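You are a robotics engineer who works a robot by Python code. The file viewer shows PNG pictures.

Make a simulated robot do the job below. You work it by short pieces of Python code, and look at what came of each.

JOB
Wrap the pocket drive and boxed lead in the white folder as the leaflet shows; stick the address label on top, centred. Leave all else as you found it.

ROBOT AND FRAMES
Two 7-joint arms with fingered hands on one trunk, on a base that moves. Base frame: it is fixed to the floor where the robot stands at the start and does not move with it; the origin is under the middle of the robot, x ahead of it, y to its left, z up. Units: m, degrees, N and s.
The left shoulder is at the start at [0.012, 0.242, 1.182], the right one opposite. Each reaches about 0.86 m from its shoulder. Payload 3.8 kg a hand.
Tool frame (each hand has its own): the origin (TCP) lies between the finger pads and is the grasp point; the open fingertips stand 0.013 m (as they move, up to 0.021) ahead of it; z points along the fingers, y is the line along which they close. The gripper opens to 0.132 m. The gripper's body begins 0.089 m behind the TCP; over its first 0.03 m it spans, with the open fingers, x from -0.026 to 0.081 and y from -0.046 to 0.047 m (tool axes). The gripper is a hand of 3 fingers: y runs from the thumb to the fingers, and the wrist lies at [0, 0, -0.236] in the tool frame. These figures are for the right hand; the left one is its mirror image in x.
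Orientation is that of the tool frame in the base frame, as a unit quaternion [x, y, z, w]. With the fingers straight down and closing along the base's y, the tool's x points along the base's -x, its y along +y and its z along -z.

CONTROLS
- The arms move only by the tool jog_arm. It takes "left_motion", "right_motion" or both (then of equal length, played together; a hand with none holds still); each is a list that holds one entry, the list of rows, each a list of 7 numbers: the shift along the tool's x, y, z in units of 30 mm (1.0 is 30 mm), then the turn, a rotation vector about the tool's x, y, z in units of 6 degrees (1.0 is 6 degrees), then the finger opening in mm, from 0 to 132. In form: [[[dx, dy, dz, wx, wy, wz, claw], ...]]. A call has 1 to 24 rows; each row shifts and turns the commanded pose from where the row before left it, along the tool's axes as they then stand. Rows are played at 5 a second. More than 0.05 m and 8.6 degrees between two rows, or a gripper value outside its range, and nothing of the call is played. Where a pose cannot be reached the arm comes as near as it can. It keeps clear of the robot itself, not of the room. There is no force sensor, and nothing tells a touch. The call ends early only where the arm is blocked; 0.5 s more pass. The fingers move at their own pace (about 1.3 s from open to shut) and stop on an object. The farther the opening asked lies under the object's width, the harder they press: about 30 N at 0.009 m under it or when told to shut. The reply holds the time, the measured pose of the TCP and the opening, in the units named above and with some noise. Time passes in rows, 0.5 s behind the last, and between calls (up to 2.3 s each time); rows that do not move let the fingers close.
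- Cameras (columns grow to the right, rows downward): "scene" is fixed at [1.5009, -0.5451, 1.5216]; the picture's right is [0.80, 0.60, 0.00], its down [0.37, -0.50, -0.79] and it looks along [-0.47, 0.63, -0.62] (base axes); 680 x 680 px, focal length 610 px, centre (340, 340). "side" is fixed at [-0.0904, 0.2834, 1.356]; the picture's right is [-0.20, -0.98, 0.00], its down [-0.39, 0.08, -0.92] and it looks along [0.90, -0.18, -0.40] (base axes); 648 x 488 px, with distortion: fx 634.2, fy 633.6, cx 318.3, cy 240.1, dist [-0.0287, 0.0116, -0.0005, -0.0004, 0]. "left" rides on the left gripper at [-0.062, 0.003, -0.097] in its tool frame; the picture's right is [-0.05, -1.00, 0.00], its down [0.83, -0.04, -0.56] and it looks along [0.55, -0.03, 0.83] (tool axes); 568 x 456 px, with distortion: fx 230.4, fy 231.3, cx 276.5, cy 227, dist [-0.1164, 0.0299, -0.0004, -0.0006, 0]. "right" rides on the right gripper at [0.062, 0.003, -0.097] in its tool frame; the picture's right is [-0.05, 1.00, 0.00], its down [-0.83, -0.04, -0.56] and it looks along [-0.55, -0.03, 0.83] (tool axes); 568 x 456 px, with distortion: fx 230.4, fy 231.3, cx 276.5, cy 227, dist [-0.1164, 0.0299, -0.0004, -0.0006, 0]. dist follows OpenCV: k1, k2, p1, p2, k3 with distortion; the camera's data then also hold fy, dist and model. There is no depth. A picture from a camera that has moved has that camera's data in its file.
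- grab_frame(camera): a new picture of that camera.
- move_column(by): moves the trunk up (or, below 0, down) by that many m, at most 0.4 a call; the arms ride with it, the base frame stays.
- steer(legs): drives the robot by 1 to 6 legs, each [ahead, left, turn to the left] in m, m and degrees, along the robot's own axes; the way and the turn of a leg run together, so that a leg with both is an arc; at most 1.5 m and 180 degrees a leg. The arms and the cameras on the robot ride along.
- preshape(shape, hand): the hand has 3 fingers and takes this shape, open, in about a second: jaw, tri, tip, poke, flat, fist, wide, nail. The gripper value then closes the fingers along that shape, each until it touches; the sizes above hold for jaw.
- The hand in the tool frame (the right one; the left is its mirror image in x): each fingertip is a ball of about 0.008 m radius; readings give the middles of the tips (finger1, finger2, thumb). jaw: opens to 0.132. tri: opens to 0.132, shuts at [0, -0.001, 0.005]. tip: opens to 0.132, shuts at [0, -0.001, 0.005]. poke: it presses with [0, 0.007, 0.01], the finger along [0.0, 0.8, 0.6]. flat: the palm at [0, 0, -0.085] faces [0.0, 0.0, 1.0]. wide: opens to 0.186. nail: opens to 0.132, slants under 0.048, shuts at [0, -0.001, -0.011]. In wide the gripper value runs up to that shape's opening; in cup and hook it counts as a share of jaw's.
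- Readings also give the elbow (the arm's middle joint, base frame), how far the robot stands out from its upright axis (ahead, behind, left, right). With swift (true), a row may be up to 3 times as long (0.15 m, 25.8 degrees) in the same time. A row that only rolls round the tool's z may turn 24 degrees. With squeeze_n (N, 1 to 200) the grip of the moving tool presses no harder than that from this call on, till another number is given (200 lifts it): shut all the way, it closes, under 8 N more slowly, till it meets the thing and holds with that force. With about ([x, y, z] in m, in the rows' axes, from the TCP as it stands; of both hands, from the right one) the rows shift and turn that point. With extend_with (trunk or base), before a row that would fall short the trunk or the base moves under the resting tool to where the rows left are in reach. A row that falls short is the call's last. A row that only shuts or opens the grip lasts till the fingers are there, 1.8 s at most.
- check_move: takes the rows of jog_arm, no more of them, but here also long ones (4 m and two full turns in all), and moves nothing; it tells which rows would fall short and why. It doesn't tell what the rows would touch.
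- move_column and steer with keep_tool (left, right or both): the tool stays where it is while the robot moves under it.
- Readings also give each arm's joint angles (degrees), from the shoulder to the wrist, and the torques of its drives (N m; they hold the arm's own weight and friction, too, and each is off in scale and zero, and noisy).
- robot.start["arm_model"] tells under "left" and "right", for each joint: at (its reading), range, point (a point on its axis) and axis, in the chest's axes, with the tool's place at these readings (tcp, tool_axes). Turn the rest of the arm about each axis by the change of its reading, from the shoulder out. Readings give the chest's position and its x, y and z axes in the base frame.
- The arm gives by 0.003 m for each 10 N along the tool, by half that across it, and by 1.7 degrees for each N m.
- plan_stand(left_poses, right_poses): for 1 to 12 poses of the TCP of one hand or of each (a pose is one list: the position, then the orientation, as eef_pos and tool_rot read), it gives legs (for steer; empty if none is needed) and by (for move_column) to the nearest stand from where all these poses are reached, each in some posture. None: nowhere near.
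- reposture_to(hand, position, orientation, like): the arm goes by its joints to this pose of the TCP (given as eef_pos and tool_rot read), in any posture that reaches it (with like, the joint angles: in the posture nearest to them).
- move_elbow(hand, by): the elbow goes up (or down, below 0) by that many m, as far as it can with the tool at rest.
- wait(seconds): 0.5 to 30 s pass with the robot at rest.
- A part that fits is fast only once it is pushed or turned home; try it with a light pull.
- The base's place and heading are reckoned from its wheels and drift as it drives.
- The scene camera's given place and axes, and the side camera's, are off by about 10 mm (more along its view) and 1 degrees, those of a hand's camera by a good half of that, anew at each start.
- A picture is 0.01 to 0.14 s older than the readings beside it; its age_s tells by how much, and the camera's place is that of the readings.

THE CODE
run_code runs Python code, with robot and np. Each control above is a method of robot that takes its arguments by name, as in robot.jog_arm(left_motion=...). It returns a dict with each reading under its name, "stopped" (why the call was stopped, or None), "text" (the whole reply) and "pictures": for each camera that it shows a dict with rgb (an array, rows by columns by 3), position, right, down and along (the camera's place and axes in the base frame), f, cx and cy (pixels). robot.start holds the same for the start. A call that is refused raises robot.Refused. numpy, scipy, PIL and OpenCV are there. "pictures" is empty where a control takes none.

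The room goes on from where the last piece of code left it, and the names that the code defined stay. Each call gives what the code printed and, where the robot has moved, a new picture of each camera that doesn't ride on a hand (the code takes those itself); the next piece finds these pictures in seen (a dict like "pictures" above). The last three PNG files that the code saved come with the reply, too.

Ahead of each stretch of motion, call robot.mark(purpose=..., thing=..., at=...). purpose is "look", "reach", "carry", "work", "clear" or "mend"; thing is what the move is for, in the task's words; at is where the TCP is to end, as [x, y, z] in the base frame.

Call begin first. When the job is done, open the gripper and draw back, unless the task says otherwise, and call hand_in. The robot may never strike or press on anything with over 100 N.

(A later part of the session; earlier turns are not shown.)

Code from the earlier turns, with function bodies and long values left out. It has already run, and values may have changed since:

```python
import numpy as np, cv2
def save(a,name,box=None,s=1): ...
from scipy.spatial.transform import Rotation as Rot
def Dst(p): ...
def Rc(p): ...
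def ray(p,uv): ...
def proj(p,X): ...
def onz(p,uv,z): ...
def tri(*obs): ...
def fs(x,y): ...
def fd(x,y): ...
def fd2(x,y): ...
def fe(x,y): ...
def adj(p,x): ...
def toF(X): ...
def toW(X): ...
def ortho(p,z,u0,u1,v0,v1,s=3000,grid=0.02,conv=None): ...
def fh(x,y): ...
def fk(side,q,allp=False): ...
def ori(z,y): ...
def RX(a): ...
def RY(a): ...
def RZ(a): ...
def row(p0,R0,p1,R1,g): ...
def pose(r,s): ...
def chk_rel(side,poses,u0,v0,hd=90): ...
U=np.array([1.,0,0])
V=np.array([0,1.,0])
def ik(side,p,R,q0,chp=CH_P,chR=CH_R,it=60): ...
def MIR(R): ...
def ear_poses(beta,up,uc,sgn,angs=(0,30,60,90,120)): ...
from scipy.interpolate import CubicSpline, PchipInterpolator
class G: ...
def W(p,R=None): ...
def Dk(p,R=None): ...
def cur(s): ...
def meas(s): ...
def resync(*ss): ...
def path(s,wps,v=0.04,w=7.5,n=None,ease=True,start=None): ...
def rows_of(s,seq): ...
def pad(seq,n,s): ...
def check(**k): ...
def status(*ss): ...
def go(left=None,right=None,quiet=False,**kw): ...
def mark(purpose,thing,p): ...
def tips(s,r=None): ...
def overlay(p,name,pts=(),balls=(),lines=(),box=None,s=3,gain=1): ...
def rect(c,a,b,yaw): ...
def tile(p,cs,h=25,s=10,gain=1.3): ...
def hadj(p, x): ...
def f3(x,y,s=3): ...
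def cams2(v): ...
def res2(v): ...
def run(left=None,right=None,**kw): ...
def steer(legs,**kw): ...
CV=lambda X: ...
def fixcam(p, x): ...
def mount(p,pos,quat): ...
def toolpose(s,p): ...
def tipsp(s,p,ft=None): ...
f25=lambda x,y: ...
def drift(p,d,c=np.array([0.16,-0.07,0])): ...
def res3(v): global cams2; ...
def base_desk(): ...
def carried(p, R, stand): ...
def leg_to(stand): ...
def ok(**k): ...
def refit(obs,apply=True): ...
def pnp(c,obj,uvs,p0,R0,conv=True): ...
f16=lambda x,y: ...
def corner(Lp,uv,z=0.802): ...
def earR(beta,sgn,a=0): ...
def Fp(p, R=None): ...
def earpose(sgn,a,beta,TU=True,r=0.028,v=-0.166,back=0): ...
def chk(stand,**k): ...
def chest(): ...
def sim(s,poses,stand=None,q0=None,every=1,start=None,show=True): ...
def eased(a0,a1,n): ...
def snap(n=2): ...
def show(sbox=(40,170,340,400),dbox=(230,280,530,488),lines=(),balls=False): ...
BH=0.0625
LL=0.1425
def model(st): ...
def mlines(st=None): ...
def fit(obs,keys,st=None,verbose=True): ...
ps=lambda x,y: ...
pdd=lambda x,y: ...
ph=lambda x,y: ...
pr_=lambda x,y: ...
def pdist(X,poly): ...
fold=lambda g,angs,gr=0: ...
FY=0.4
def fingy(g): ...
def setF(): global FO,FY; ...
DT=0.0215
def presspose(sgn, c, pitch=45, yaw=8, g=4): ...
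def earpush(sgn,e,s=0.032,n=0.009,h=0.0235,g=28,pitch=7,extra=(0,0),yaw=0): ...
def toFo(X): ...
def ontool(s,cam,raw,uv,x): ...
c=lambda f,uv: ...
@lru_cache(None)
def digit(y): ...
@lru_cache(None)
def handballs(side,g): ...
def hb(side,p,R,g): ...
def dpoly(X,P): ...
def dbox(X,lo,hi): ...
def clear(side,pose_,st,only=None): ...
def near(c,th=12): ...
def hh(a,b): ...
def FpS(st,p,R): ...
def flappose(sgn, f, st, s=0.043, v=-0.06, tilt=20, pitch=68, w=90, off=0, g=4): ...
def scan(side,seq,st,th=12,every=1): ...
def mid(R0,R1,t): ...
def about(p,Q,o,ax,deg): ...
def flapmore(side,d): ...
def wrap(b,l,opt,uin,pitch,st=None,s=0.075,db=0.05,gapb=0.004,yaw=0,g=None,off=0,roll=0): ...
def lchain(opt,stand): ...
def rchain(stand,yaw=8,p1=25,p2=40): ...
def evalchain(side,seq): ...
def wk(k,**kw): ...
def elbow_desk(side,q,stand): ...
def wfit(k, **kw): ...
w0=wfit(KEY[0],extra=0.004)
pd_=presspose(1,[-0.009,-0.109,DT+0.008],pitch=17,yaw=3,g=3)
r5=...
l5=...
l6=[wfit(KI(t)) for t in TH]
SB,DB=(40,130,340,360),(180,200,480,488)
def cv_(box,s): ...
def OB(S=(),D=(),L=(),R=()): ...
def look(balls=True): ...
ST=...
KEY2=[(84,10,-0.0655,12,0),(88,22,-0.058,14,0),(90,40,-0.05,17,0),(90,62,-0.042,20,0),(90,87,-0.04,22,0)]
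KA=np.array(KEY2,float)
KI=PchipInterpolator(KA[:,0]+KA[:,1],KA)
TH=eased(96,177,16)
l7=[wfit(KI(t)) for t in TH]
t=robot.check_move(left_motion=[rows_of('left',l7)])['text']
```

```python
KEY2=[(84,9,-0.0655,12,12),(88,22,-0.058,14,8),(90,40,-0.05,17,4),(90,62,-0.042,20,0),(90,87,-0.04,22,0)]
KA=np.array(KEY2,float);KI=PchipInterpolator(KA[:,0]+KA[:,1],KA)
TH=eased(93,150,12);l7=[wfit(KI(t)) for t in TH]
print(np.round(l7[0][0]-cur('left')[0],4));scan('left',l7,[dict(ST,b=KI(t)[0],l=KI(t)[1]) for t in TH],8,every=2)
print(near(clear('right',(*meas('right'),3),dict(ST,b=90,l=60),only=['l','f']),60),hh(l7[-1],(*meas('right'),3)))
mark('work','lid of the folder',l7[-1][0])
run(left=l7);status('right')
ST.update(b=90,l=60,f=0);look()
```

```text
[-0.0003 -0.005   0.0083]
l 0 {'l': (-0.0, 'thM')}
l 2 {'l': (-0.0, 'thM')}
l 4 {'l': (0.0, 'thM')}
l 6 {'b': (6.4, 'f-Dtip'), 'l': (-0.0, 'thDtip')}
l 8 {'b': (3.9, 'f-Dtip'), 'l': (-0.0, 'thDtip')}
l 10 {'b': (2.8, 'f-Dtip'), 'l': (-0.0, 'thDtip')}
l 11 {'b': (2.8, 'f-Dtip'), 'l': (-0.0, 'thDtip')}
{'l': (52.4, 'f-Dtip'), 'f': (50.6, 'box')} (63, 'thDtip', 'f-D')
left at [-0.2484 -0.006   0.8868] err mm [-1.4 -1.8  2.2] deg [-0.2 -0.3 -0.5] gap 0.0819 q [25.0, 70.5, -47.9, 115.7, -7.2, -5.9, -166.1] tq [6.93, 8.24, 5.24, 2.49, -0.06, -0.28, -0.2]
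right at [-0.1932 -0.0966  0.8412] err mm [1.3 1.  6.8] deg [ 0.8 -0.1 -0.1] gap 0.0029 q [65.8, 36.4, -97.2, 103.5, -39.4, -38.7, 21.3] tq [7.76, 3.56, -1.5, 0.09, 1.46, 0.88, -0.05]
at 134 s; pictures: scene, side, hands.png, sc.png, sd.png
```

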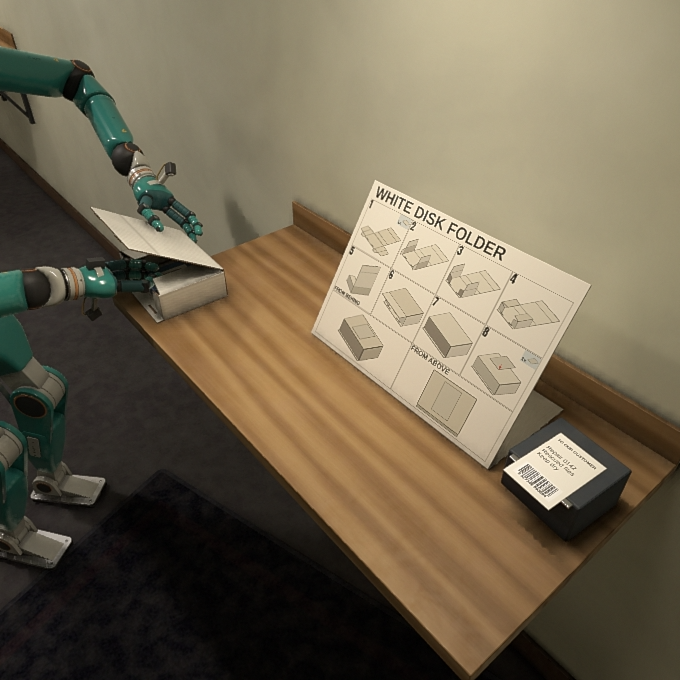

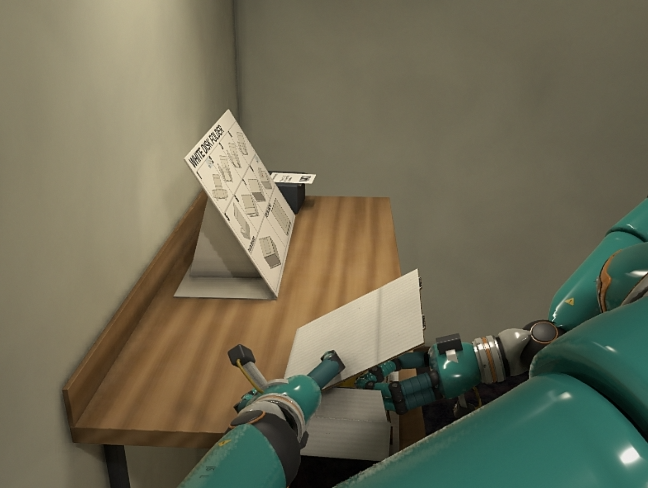

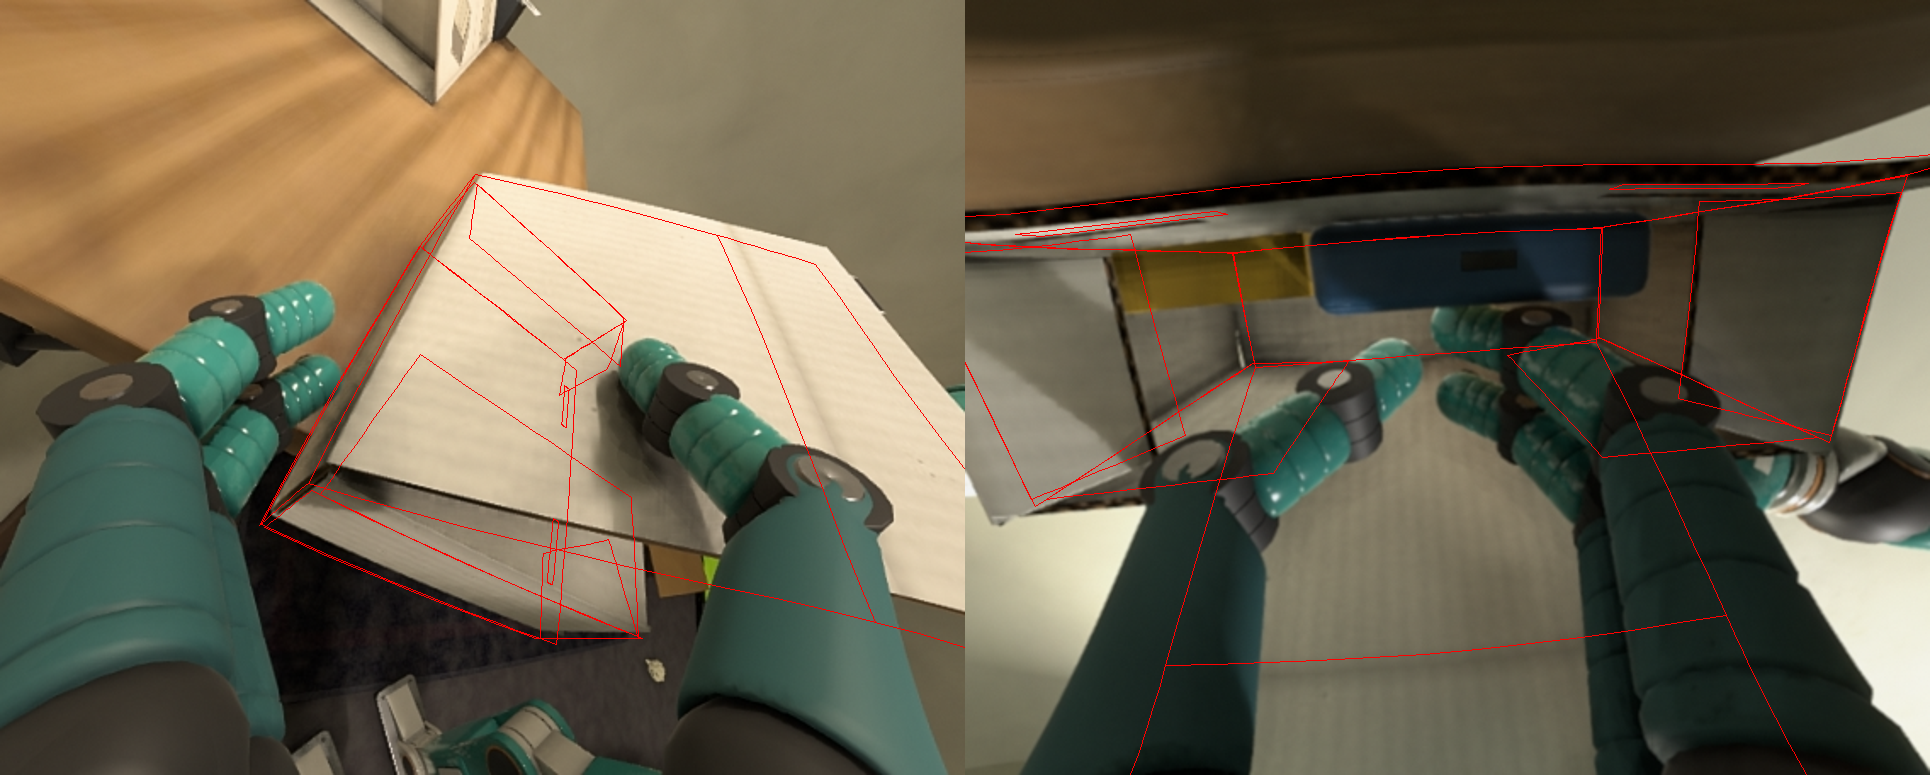

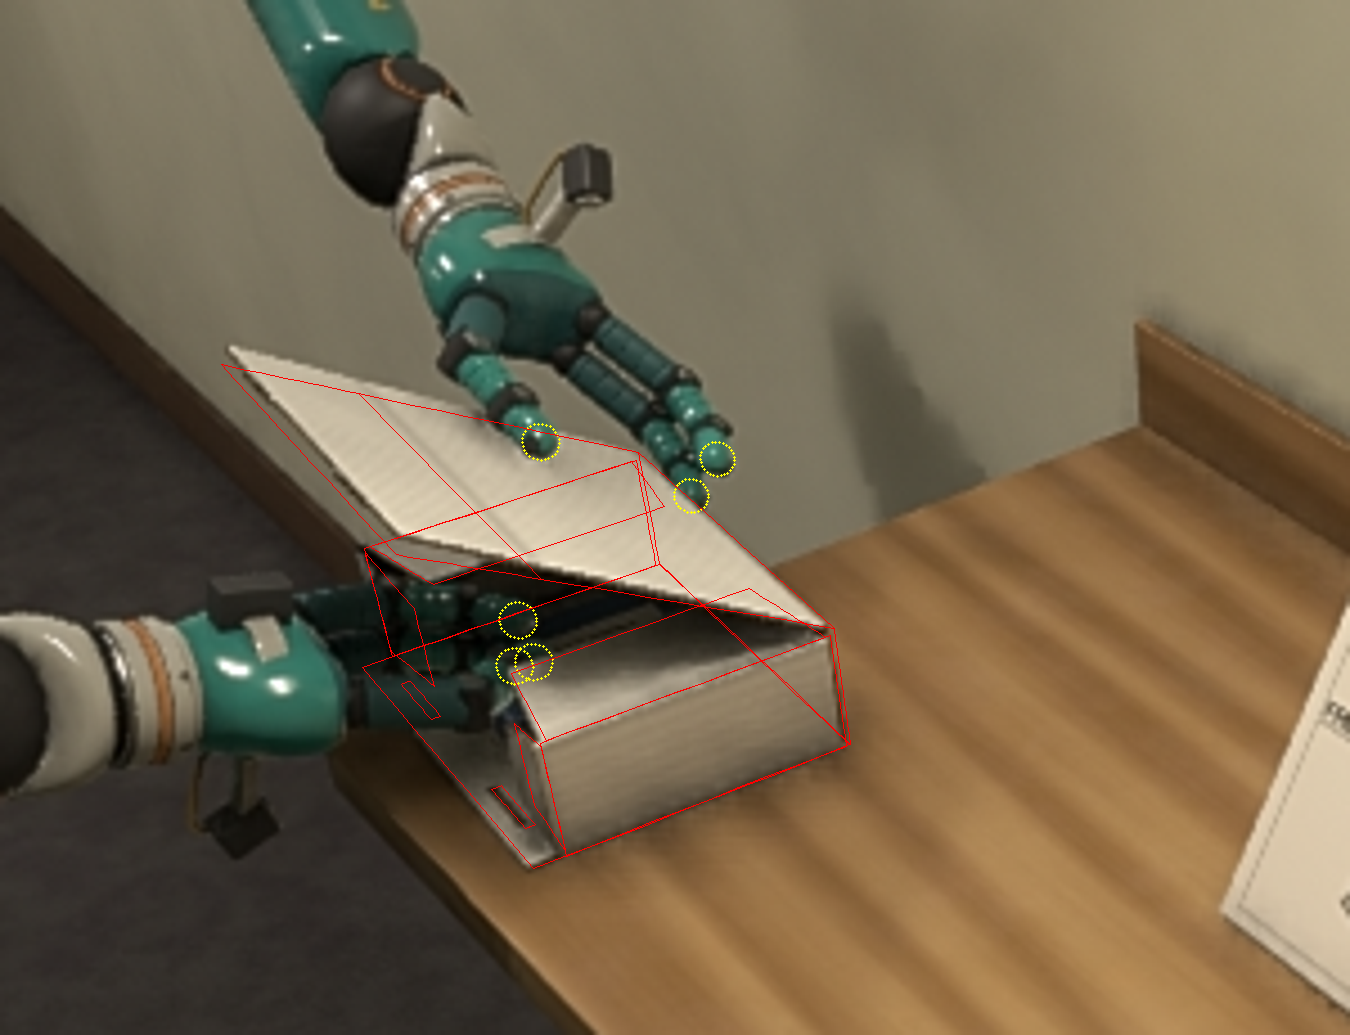

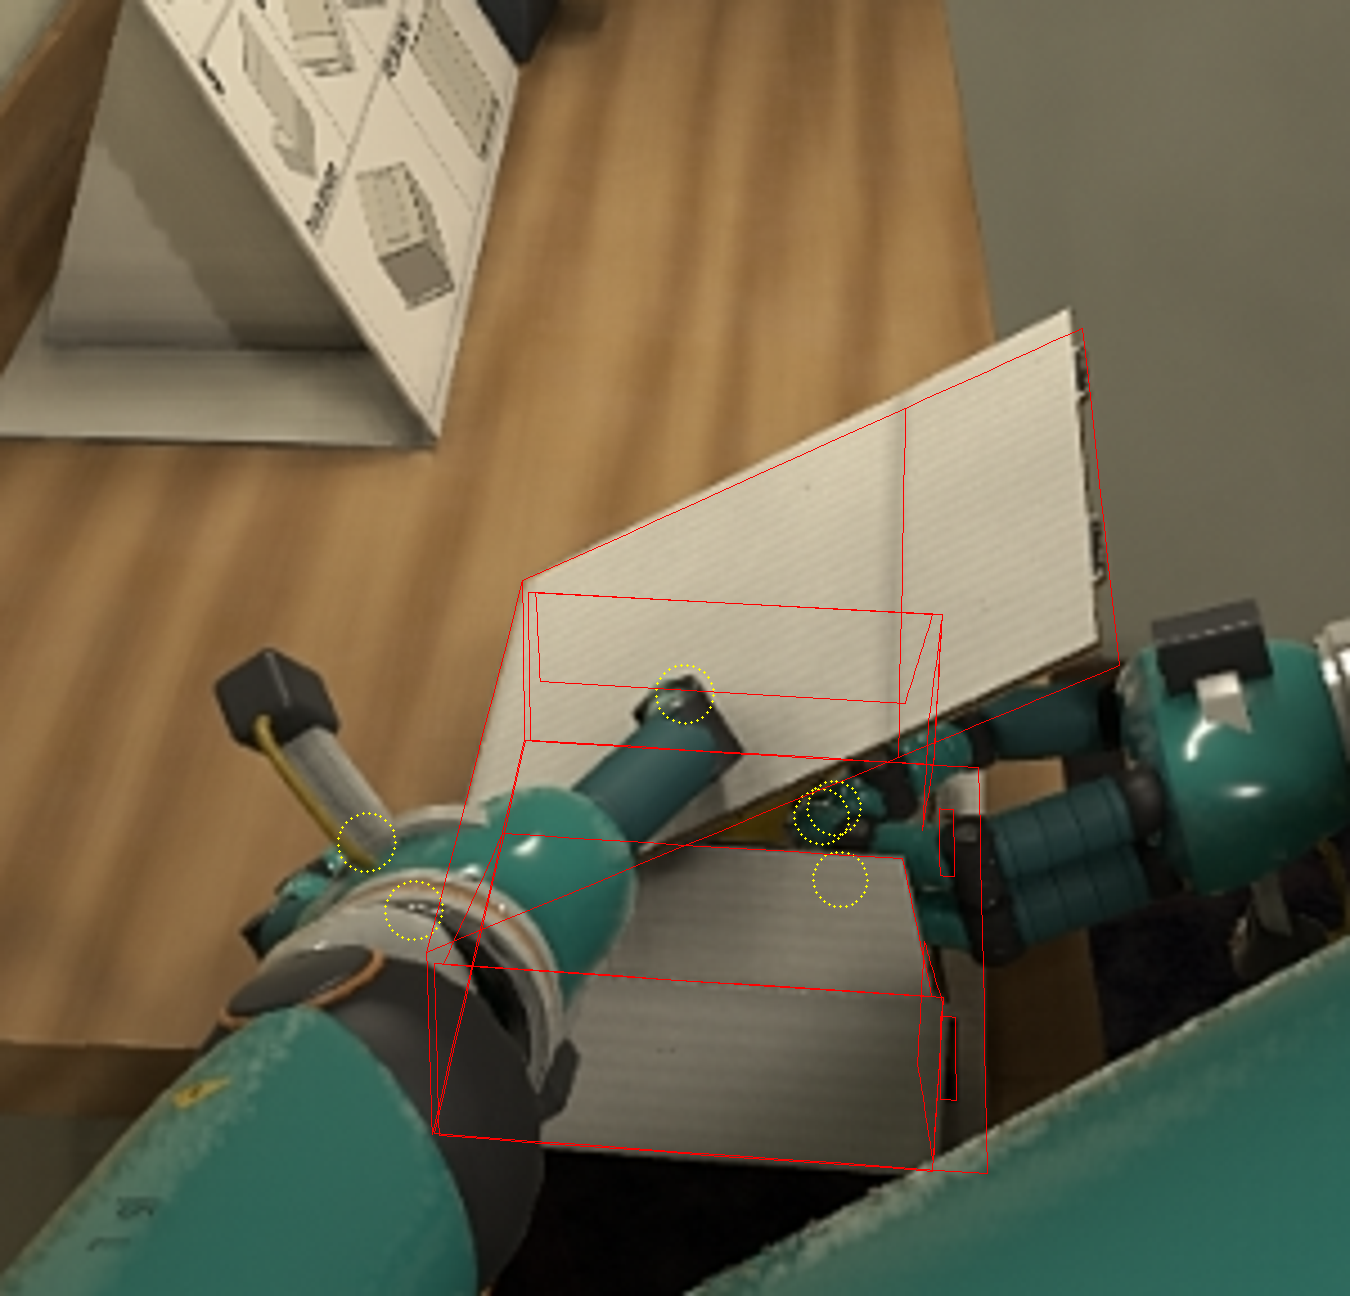

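```python
def frontpose(th,phi,pitch,sf,st=None,uc=0.008,off=0,g=132,b=90):
    """open right hand on the front panel; th: lid direction, phi: front panel direction (270 = straight down)"""
    st=st or ST;e=lambda a:np.array([0,np.cos(np.radians(a)),np.sin(np.radians(a))]);nn=lambda a:np.array([0,np.sin(np.radians(a)),-np.cos(np.radians(a))])
    F=np.array([0,0.0015,0])+BH*e(b)+LL*e(th);n=nn(phi);Q=RX(-pitch)@ori(V,-U)
    T=np.array([[0.012,0.074,0.005],[-0.012,0.074,0.005],[0,-0.075,0.004]])
    for _ in range(3):
        h=T@Q.T@n;d=np.logaddexp(-h[0]/0.001,-h[1]/0.001)*-0.001-h[2]   # fingers ahead (<0) of the thumb
        ax=np.cross(U,n);Q=Rot.from_rotvec(ax*d/0.149).as_matrix()@Q
    p=F+sf*e(phi)+(0.0095+off)*n-Q@T[2];p[0]=uc
    return (*FpS(st,p,Q),g)
f0=frontpose(176,176,50,0.039,off=0.005)
print(near(clear('right',f0,dict(ST,l=86,f=0)),30),np.round((np.array([[0.012,0.074,0.005],[-0.012,0.074,0.005],[0,-0.075,0.004]])@f0[1].T+f0[0]),4))
pr,Rr=cur('right');dv=RZ(FY)@V
r8=path('right',[(pr+[0,0,0.012],Rr,3),(pr-0.03*dv+[0,0,0.016],Rr,3),(pr-0.085*dv+[0,0,0.02],Rr,3),(pr-0.135*dv+[0.003,0,0.035],mid(Rr,f0[1],0.25),35),(pr-0.125*dv+[0.006,0,0.078],mid(Rr,f0[1],0.7),95),(f0[0]-0.012*dv+[0,0,0.018],f0[1],130),f0],v=0.02)
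n=len(r8);print(n)
TH=np.interp(np.arange(1,n+1),[0,3,8,n-5,n-3,n],[150,154,160,176,177.3,177.3])
KEY2=[(84,9,-0.0655,12,12),(88,22,-0.058,14,8),(90,40,-0.05,17,4),(90,62,-0.042,20,0),(90,88,-0.04,22,0)]
KA=np.array(KEY2,float);KI=PchipInterpolator(KA[:,0]+KA[:,1],KA)
l8=[wfit(KI(t),gapb=np.interp(t,[150,177],[0.004,0.0])) for t in TH]
sts=[dict(ST,b=90,l=t-91.5,f=0) for t in TH]
scan('right',r8,sts,20);scan('left',l8,sts,4,every=4);print([hh(a,b)[0] for a,b in zip(l8,r8)])
PH=[180,200,220,238,252,262,270];fr_=[frontpose(180,p_,np.interp(p_,[180,252,270],[50,12,4]),np.interp(p_,[180,270],[0.039,0.033])) for p_ in PH]
scan('right',fr_,[dict(ST,l=90,f=p_-180) for p_ in PH],12);print([hh(l8[-1],b) for b in fr_])
_=sim('right',r8+fr_,every=3);_=sim('left',l8,every=5)
print(ok(left=l8,right=r8+path('right',fr_,start=r8[-1])))
```

```text
{'f': (4.3, 'thDtip')} [[-0.2652 -0.171   0.8912]
 [-0.2633 -0.1527  0.9066]
 [-0.1157 -0.1703  0.8906]]
16
r 0 {'fL': (2.9, 'f-M'), 'eL': (15.5, 'f+M'), 'fR': (2.1, 'thM'), 'eR': (8.7, 'thM'), 'drive': (1.7, 'f+Dtip')}
r 1 {'fL': (4.6, 'f-M'), 'eL': (17.0, 'f+M'), 'fR': (2.3, 'thM'), 'eR': (11.8, 'thM'), 'drive': (4.7, 'f+Dtip')}
r 2 {'fL': (11.4, 'f-M'), 'fR': (10.8, 'thM'), 'eR': (18.5, 'thM'), 'drive': (6.5, 'f+Dtip')}
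r 3 {'drive': (17.7, 'f+Dtip')}
r 14 {'f': (14.1, 'thDtip')}
r 15 {'f': (3.7, 'thDtip')}
l 0 {'b': (2.7, 'f-Dtip'), 'l': (-2.0, 'thDtip')}
l 4 {'b': (2.3, 'f-Dtip'), 'l': (-2.0, 'thDtip')}
l 8 {'b': (2.1, 'f-Dtip'), 'l': (-1.9, 'thDtip')}
l 12 {'fL': (3.5, 'thDtip'), 'b': (1.6, 'f-Dtip'), 'l': (-1.9, 'thDtip')}
l 15 {'fL': (3.5, 'thDtip'), 'b': (1.6, 'f-Dtip'), 'l': (-1.9, 'thDtip')}
[59, 57, 65, 76, 90, 107, 126, 148, 147, 137, 129, 114, 94, 81, 74, 68]
r 0 {'f': (-0.7, 'thDtip')}
r 1 {'f': (-0.8, 'thDtip')}
r 2 {'f': (-0.9, 'thDtip')}
r 3 {'f': (-0.9, 'thDtip')}
r 4 {'f': (-1.0, 'thDtip')}
r 5 {'base': (10.1, 'f+Dtip'), 'eL': (11.1, 'f-Dtip'), 'eR': (8.8, 'thDtip'), 'f': (-1.0, 'thDtip')}
r 6 {'base': (8.0, 'f+Dtip'), 'eL': (7.6, 'f-Dtip'), 'wR': (10.1, 'thDtip'), 'eR': (4.3, 'thDtip'), 'f': (-1.0, 'thDtip'), 'desk': (11.0, 'f+M')}
[(70, 'thM', 'f-Dtip'), (75, 'thM', 'f-Dtip'), (76, 'thM', 'f-Dtip'), (74, 'thM', 'f-Dtip'), (71, 'thM', 'f-Dtip'), (68, 'thM', 'f-Dtip'), (65, 'thM', 'f-Dtip')]
r 0 [ 66  37 -97 104 -37 -39  20] 
r 3 [ 64  42 -98 111 -39 -41  18] 
r 6 [  62   51 -100  123  -40  -43   15] 
r 9 [  79   58 -105  136   -8  -46    5] 
r 12 [  99   50 -108  130   26  -41   -1] 
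r 15 [  99   45 -108  123   32  -39   -4] 
r 18 [ 68  48 -96 121 -14 -42   3] 
r 21 [ 42  40 -80 105 -63 -32  21] 
l 0 [  26   70  -49  115  -10   -7 -164] 
l 5 [  29   72  -54  116  -23   -8 -154] 
l 10 [  36   72  -64  115  -37  -12 -152] 
l 15 [  39   73  -68  115  -43  -13 -145] 
True
at 134 s; pictures: scene, side
```

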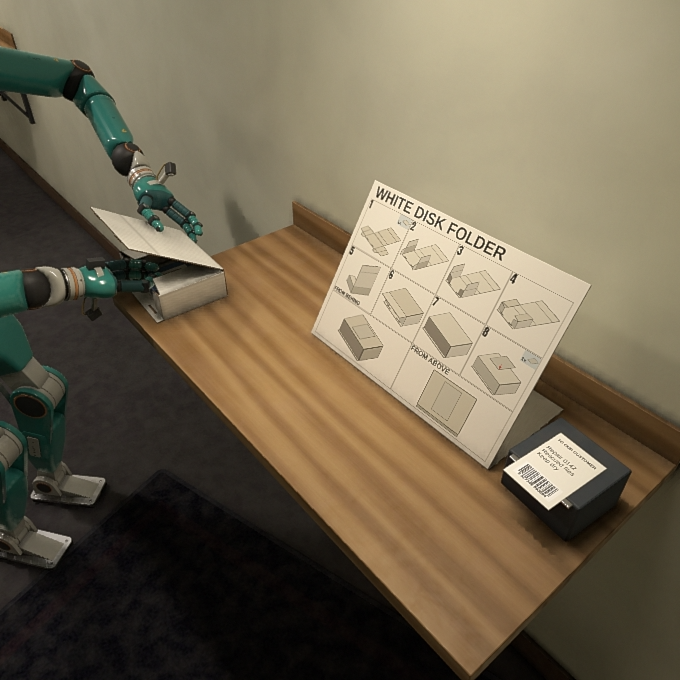

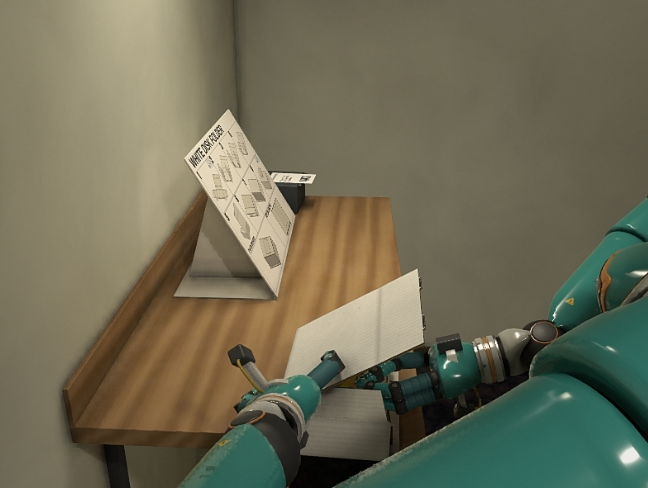

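```python
mark('work','lid of the folder',l8[-1][0])
run(left=l8,right=r8)
ST.update(b=90,l=86,f=0);look()
```

```text
left at [-0.24   -0.0144  0.8692] err mm [ 0.1 -0.1  1.8] deg [-0.4 -0.1 -0. ] gap 0.0765 q [36.2, 72.4, -63.4, 115.7, -36.3, -11.7, -153.3] tq [7.84, 7.19, 5.48, 2.03, -0.1, -0.31, -0.21]
right at [-0.1907 -0.1675  0.8994] err mm [-0.3  1.5  1.2] deg [ 0.1 -0.2 -0.2] gap 0.1312 q [104.8, 43.8, -113.2, 123.5, 27.9, -37.0, 3.9] tq [15.0, 4.84, 3.66, 0.2, -0.15, 0.07, -0.02]
at 138 s; pictures: scene, side, hands.png, sc.png, sd.png
```

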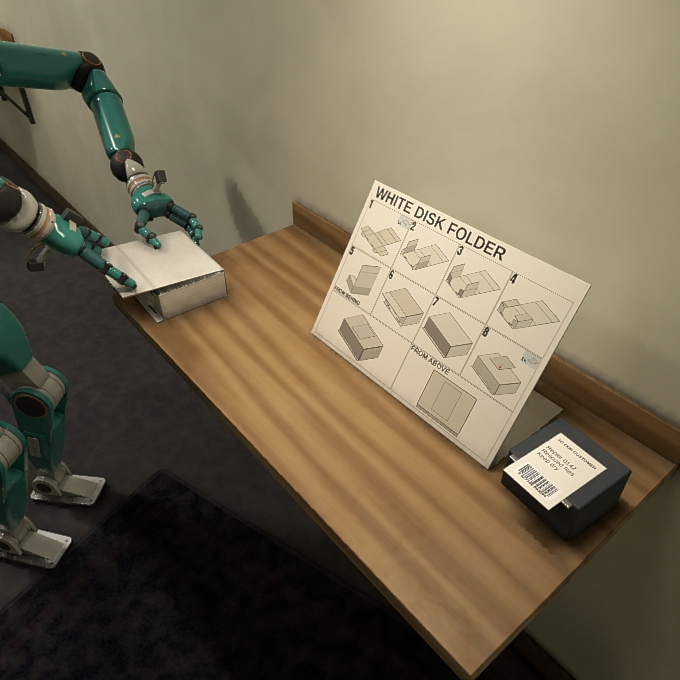

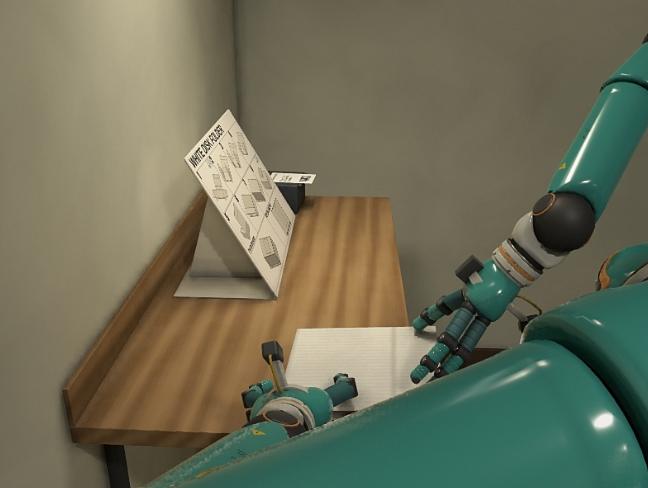

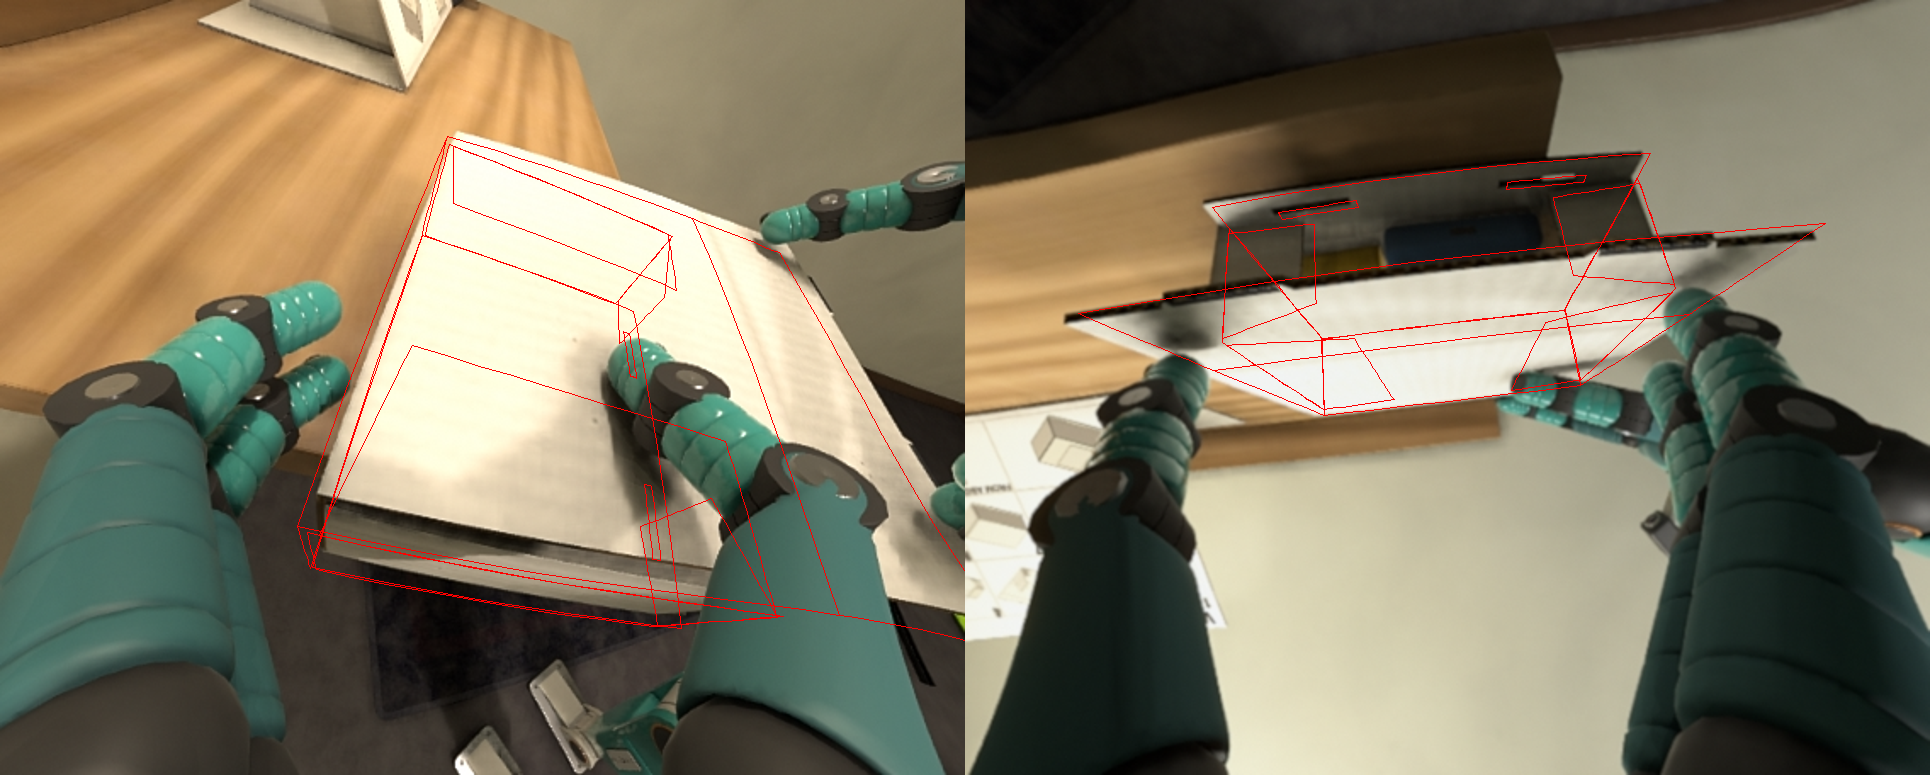

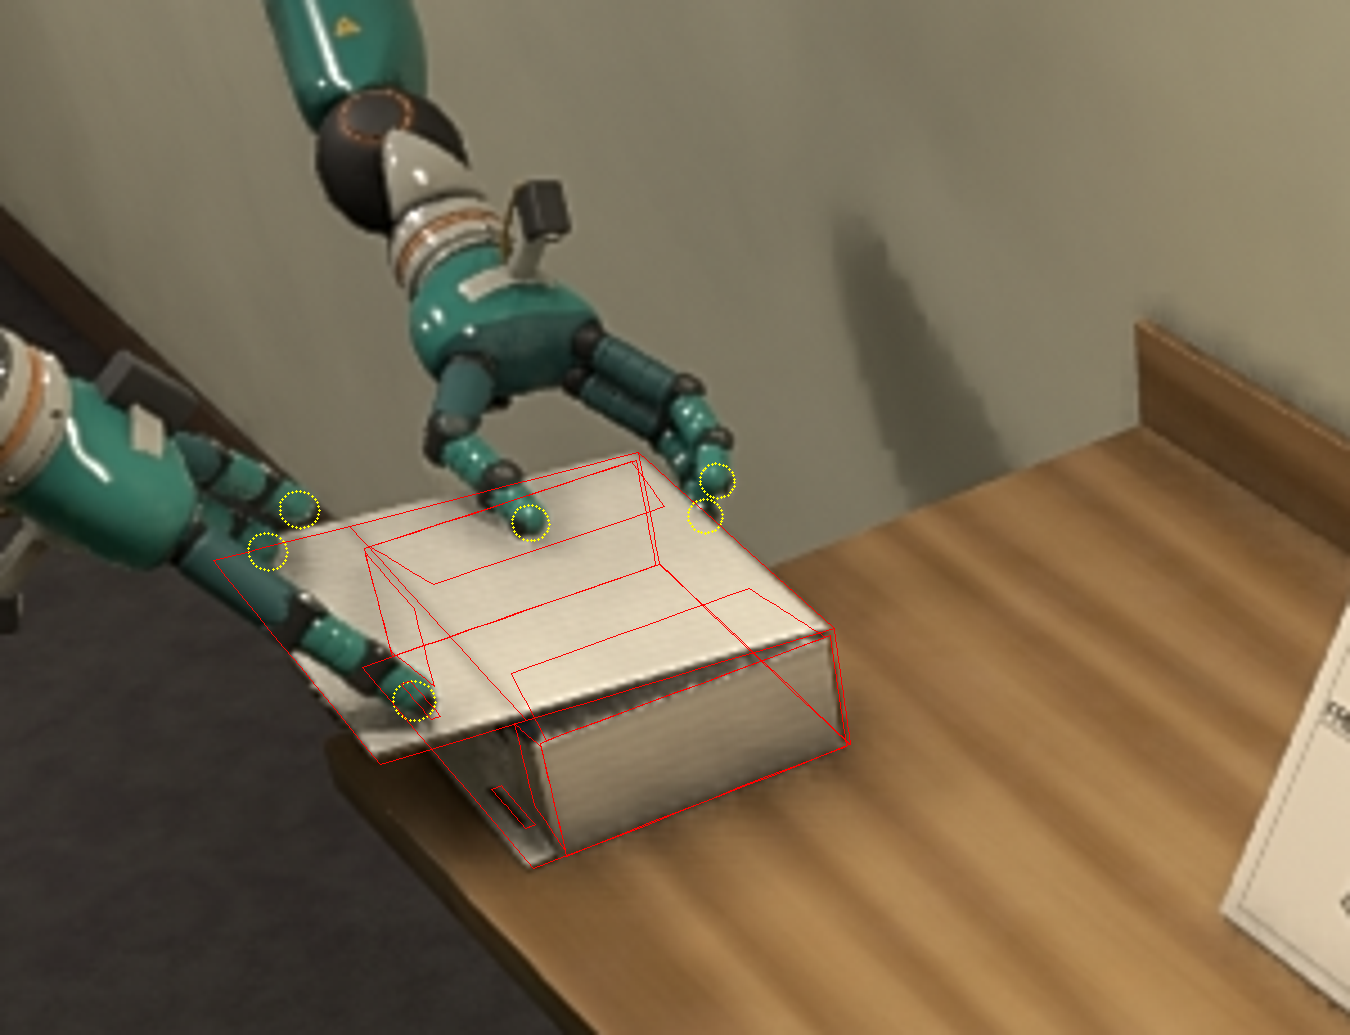

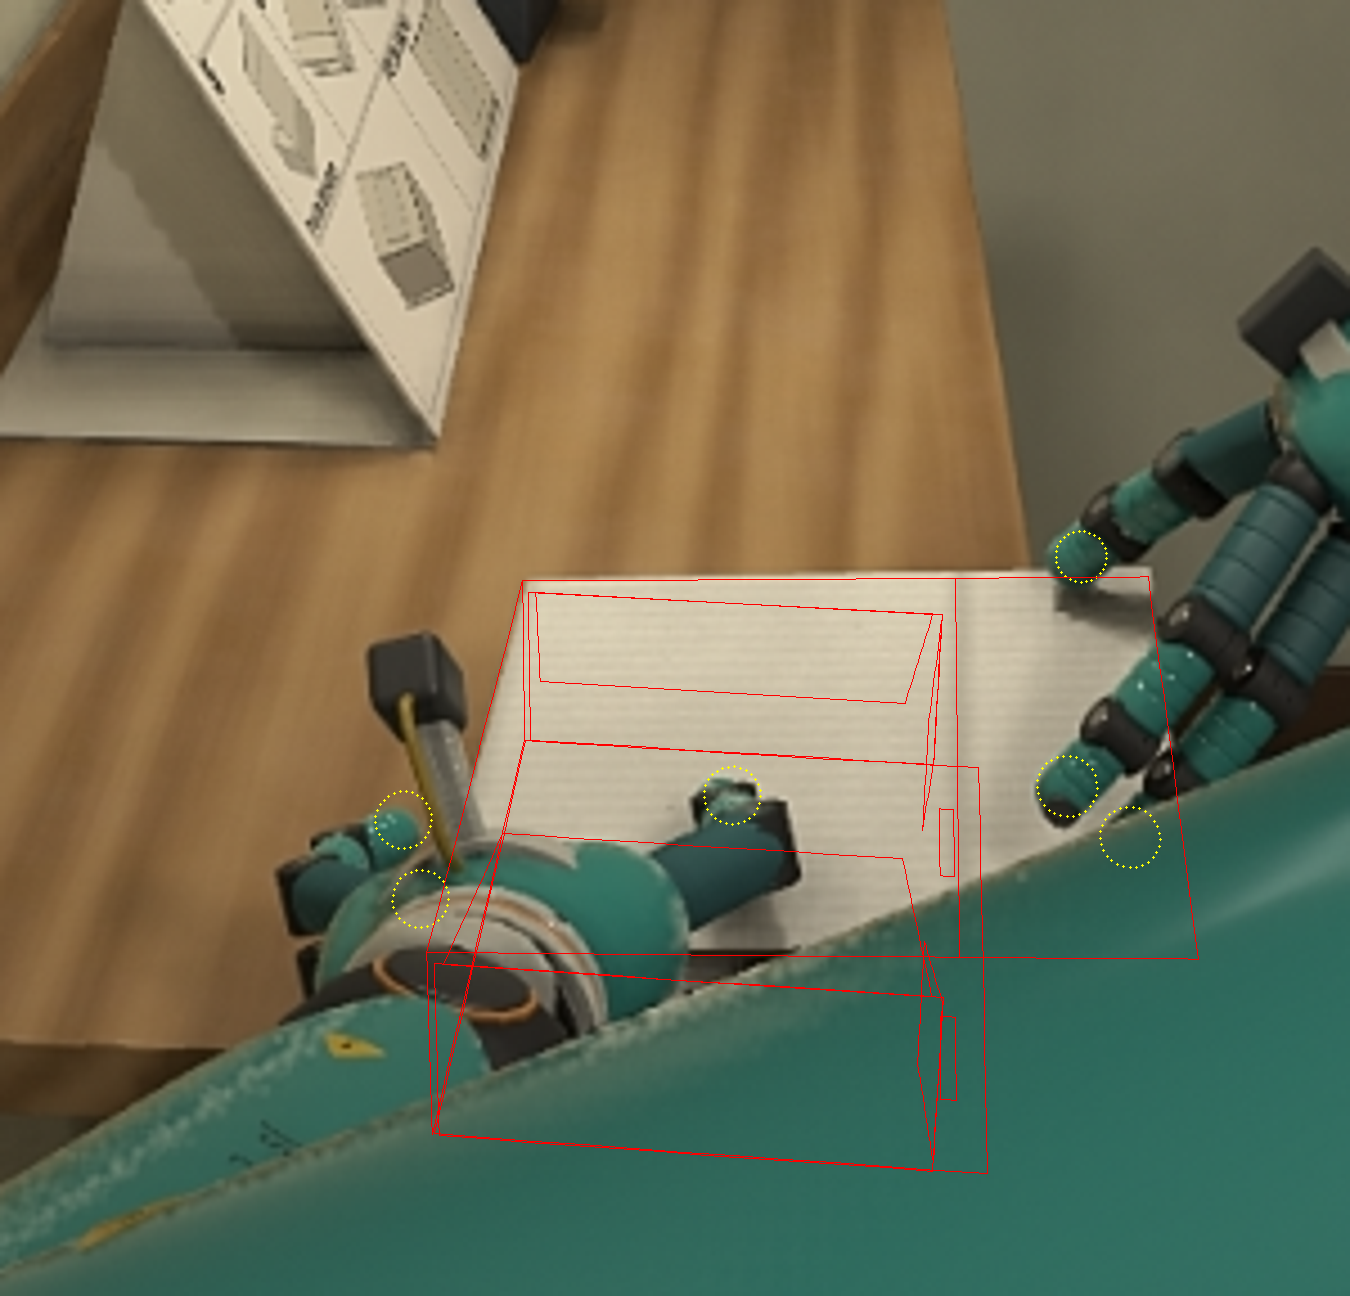

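```python
ob=OB(R=[('bRf',(1203,203)),('bLf',(1642,153)),('f1R',(1066,319)),('f1L',(1815,235)),('Rs3',(1272,209)),('Rs4',(1350,199)),('Ls4',(1500,183)),('Ls3',(1580,174))],L=[('b1R',(456,136)),('b1L',(319,499)),('f1R',(789,248))])
s1=fit(ob,['u','v','yaw','b','l'])
s2=fit(ob[:8],['u','v','yaw','l'])
for s in('left','right'): print(s,near(clear(s,(*meas(s),G.last[s+'_finger_gap']*1000),s1),15))
save(np.hstack([overlay(G.Rc,None,box=(40,70,320,230),s=5,gain=1.5)]),'sc.png')
```

```text
{'u': -0.1841, 'v': 0.0107, 'yaw': -3.9, 'b': 90.2, 'l': 85.0} rms 2.39 [-0.8 -1.4 -9.5  0.2 -2.   0.6 -0.2  0.2  0.9  1.  -3.5  0.2  3.1 -0.1 -1.4  0.5 -1.  -0.3  0.5 -0.7 -0.2  1. ]
{'u': -0.1841, 'v': 0.0106, 'yaw': -3.8, 'l': 85.2} rms 2.77 [-0.9 -1.4 -9.5  0.1 -2.1  0.5 -0.4  0.1  0.9  0.8 -3.6  0.2  2.8 -0.1 -1.6  0.3]
left {'wL': (9.5, 'f-M'), 'fL': (5.4, 'thDtip'), 'b': (1.4, 'f-Dtip'), 'l': (-0.5, 'thDtip')}
right {'f': (3.4, 'f+Dtip')}
at 138 s; pictures: sc.png
```

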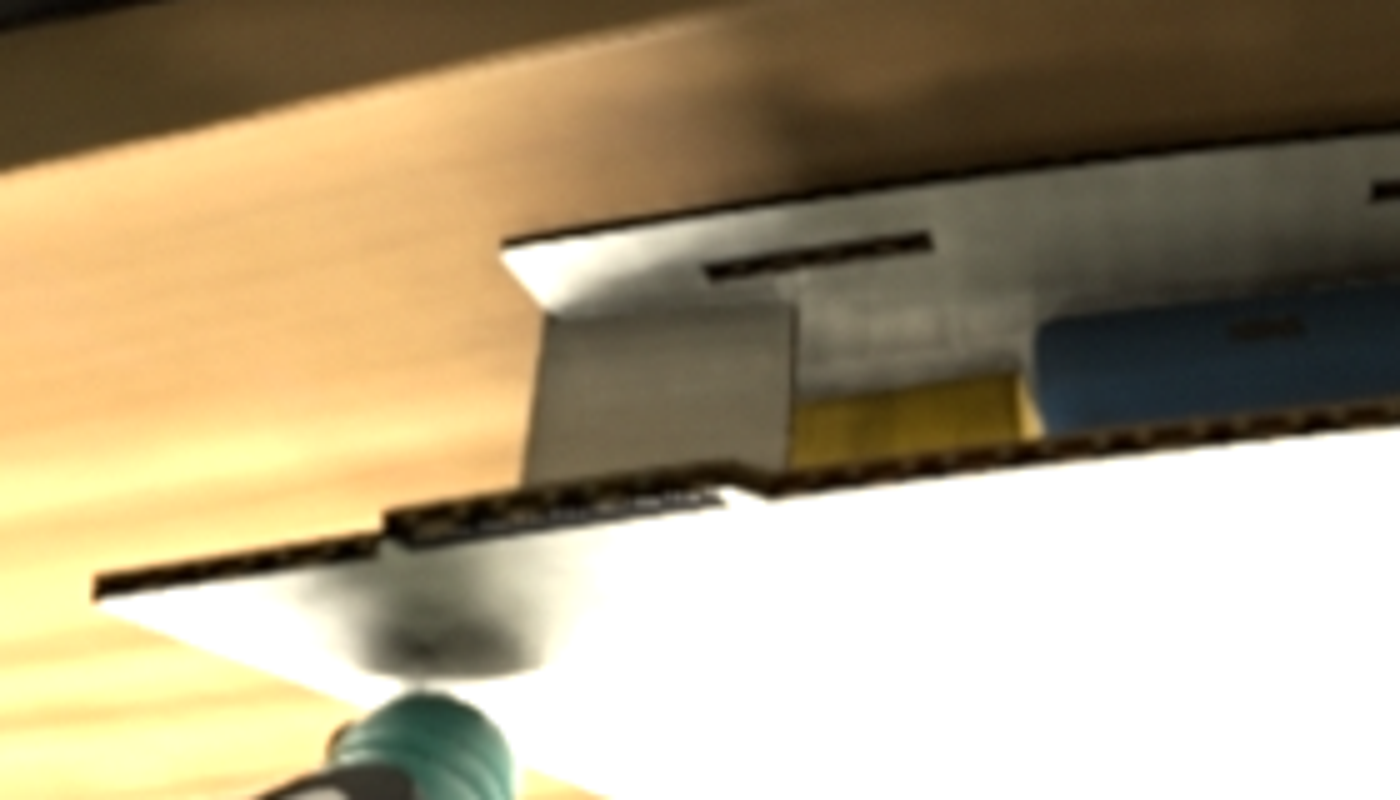

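```python
P_=model(dict(ST,b=90.2,l=85.1))[0]
refit([(cam,P_[k],uv) for cam,k,uv in ob if k!='bLf'])
ST.update(b=90.2,l=85.1)
look()
```

```text
drift [ 0.0053 -0.0049 -1.1579] rms px 2.605331395520774 [ -1.   -1.4 -10.4   0.1  -2.3   0.9   0.1   0.3  -2.7  -0.4   2.6  -0.3  -1.1   0.6  -0.7  -0.1   0.7  -0.5  -0.2   1.2]
at 138 s; pictures: hands.png, sc.png, sd.png
```

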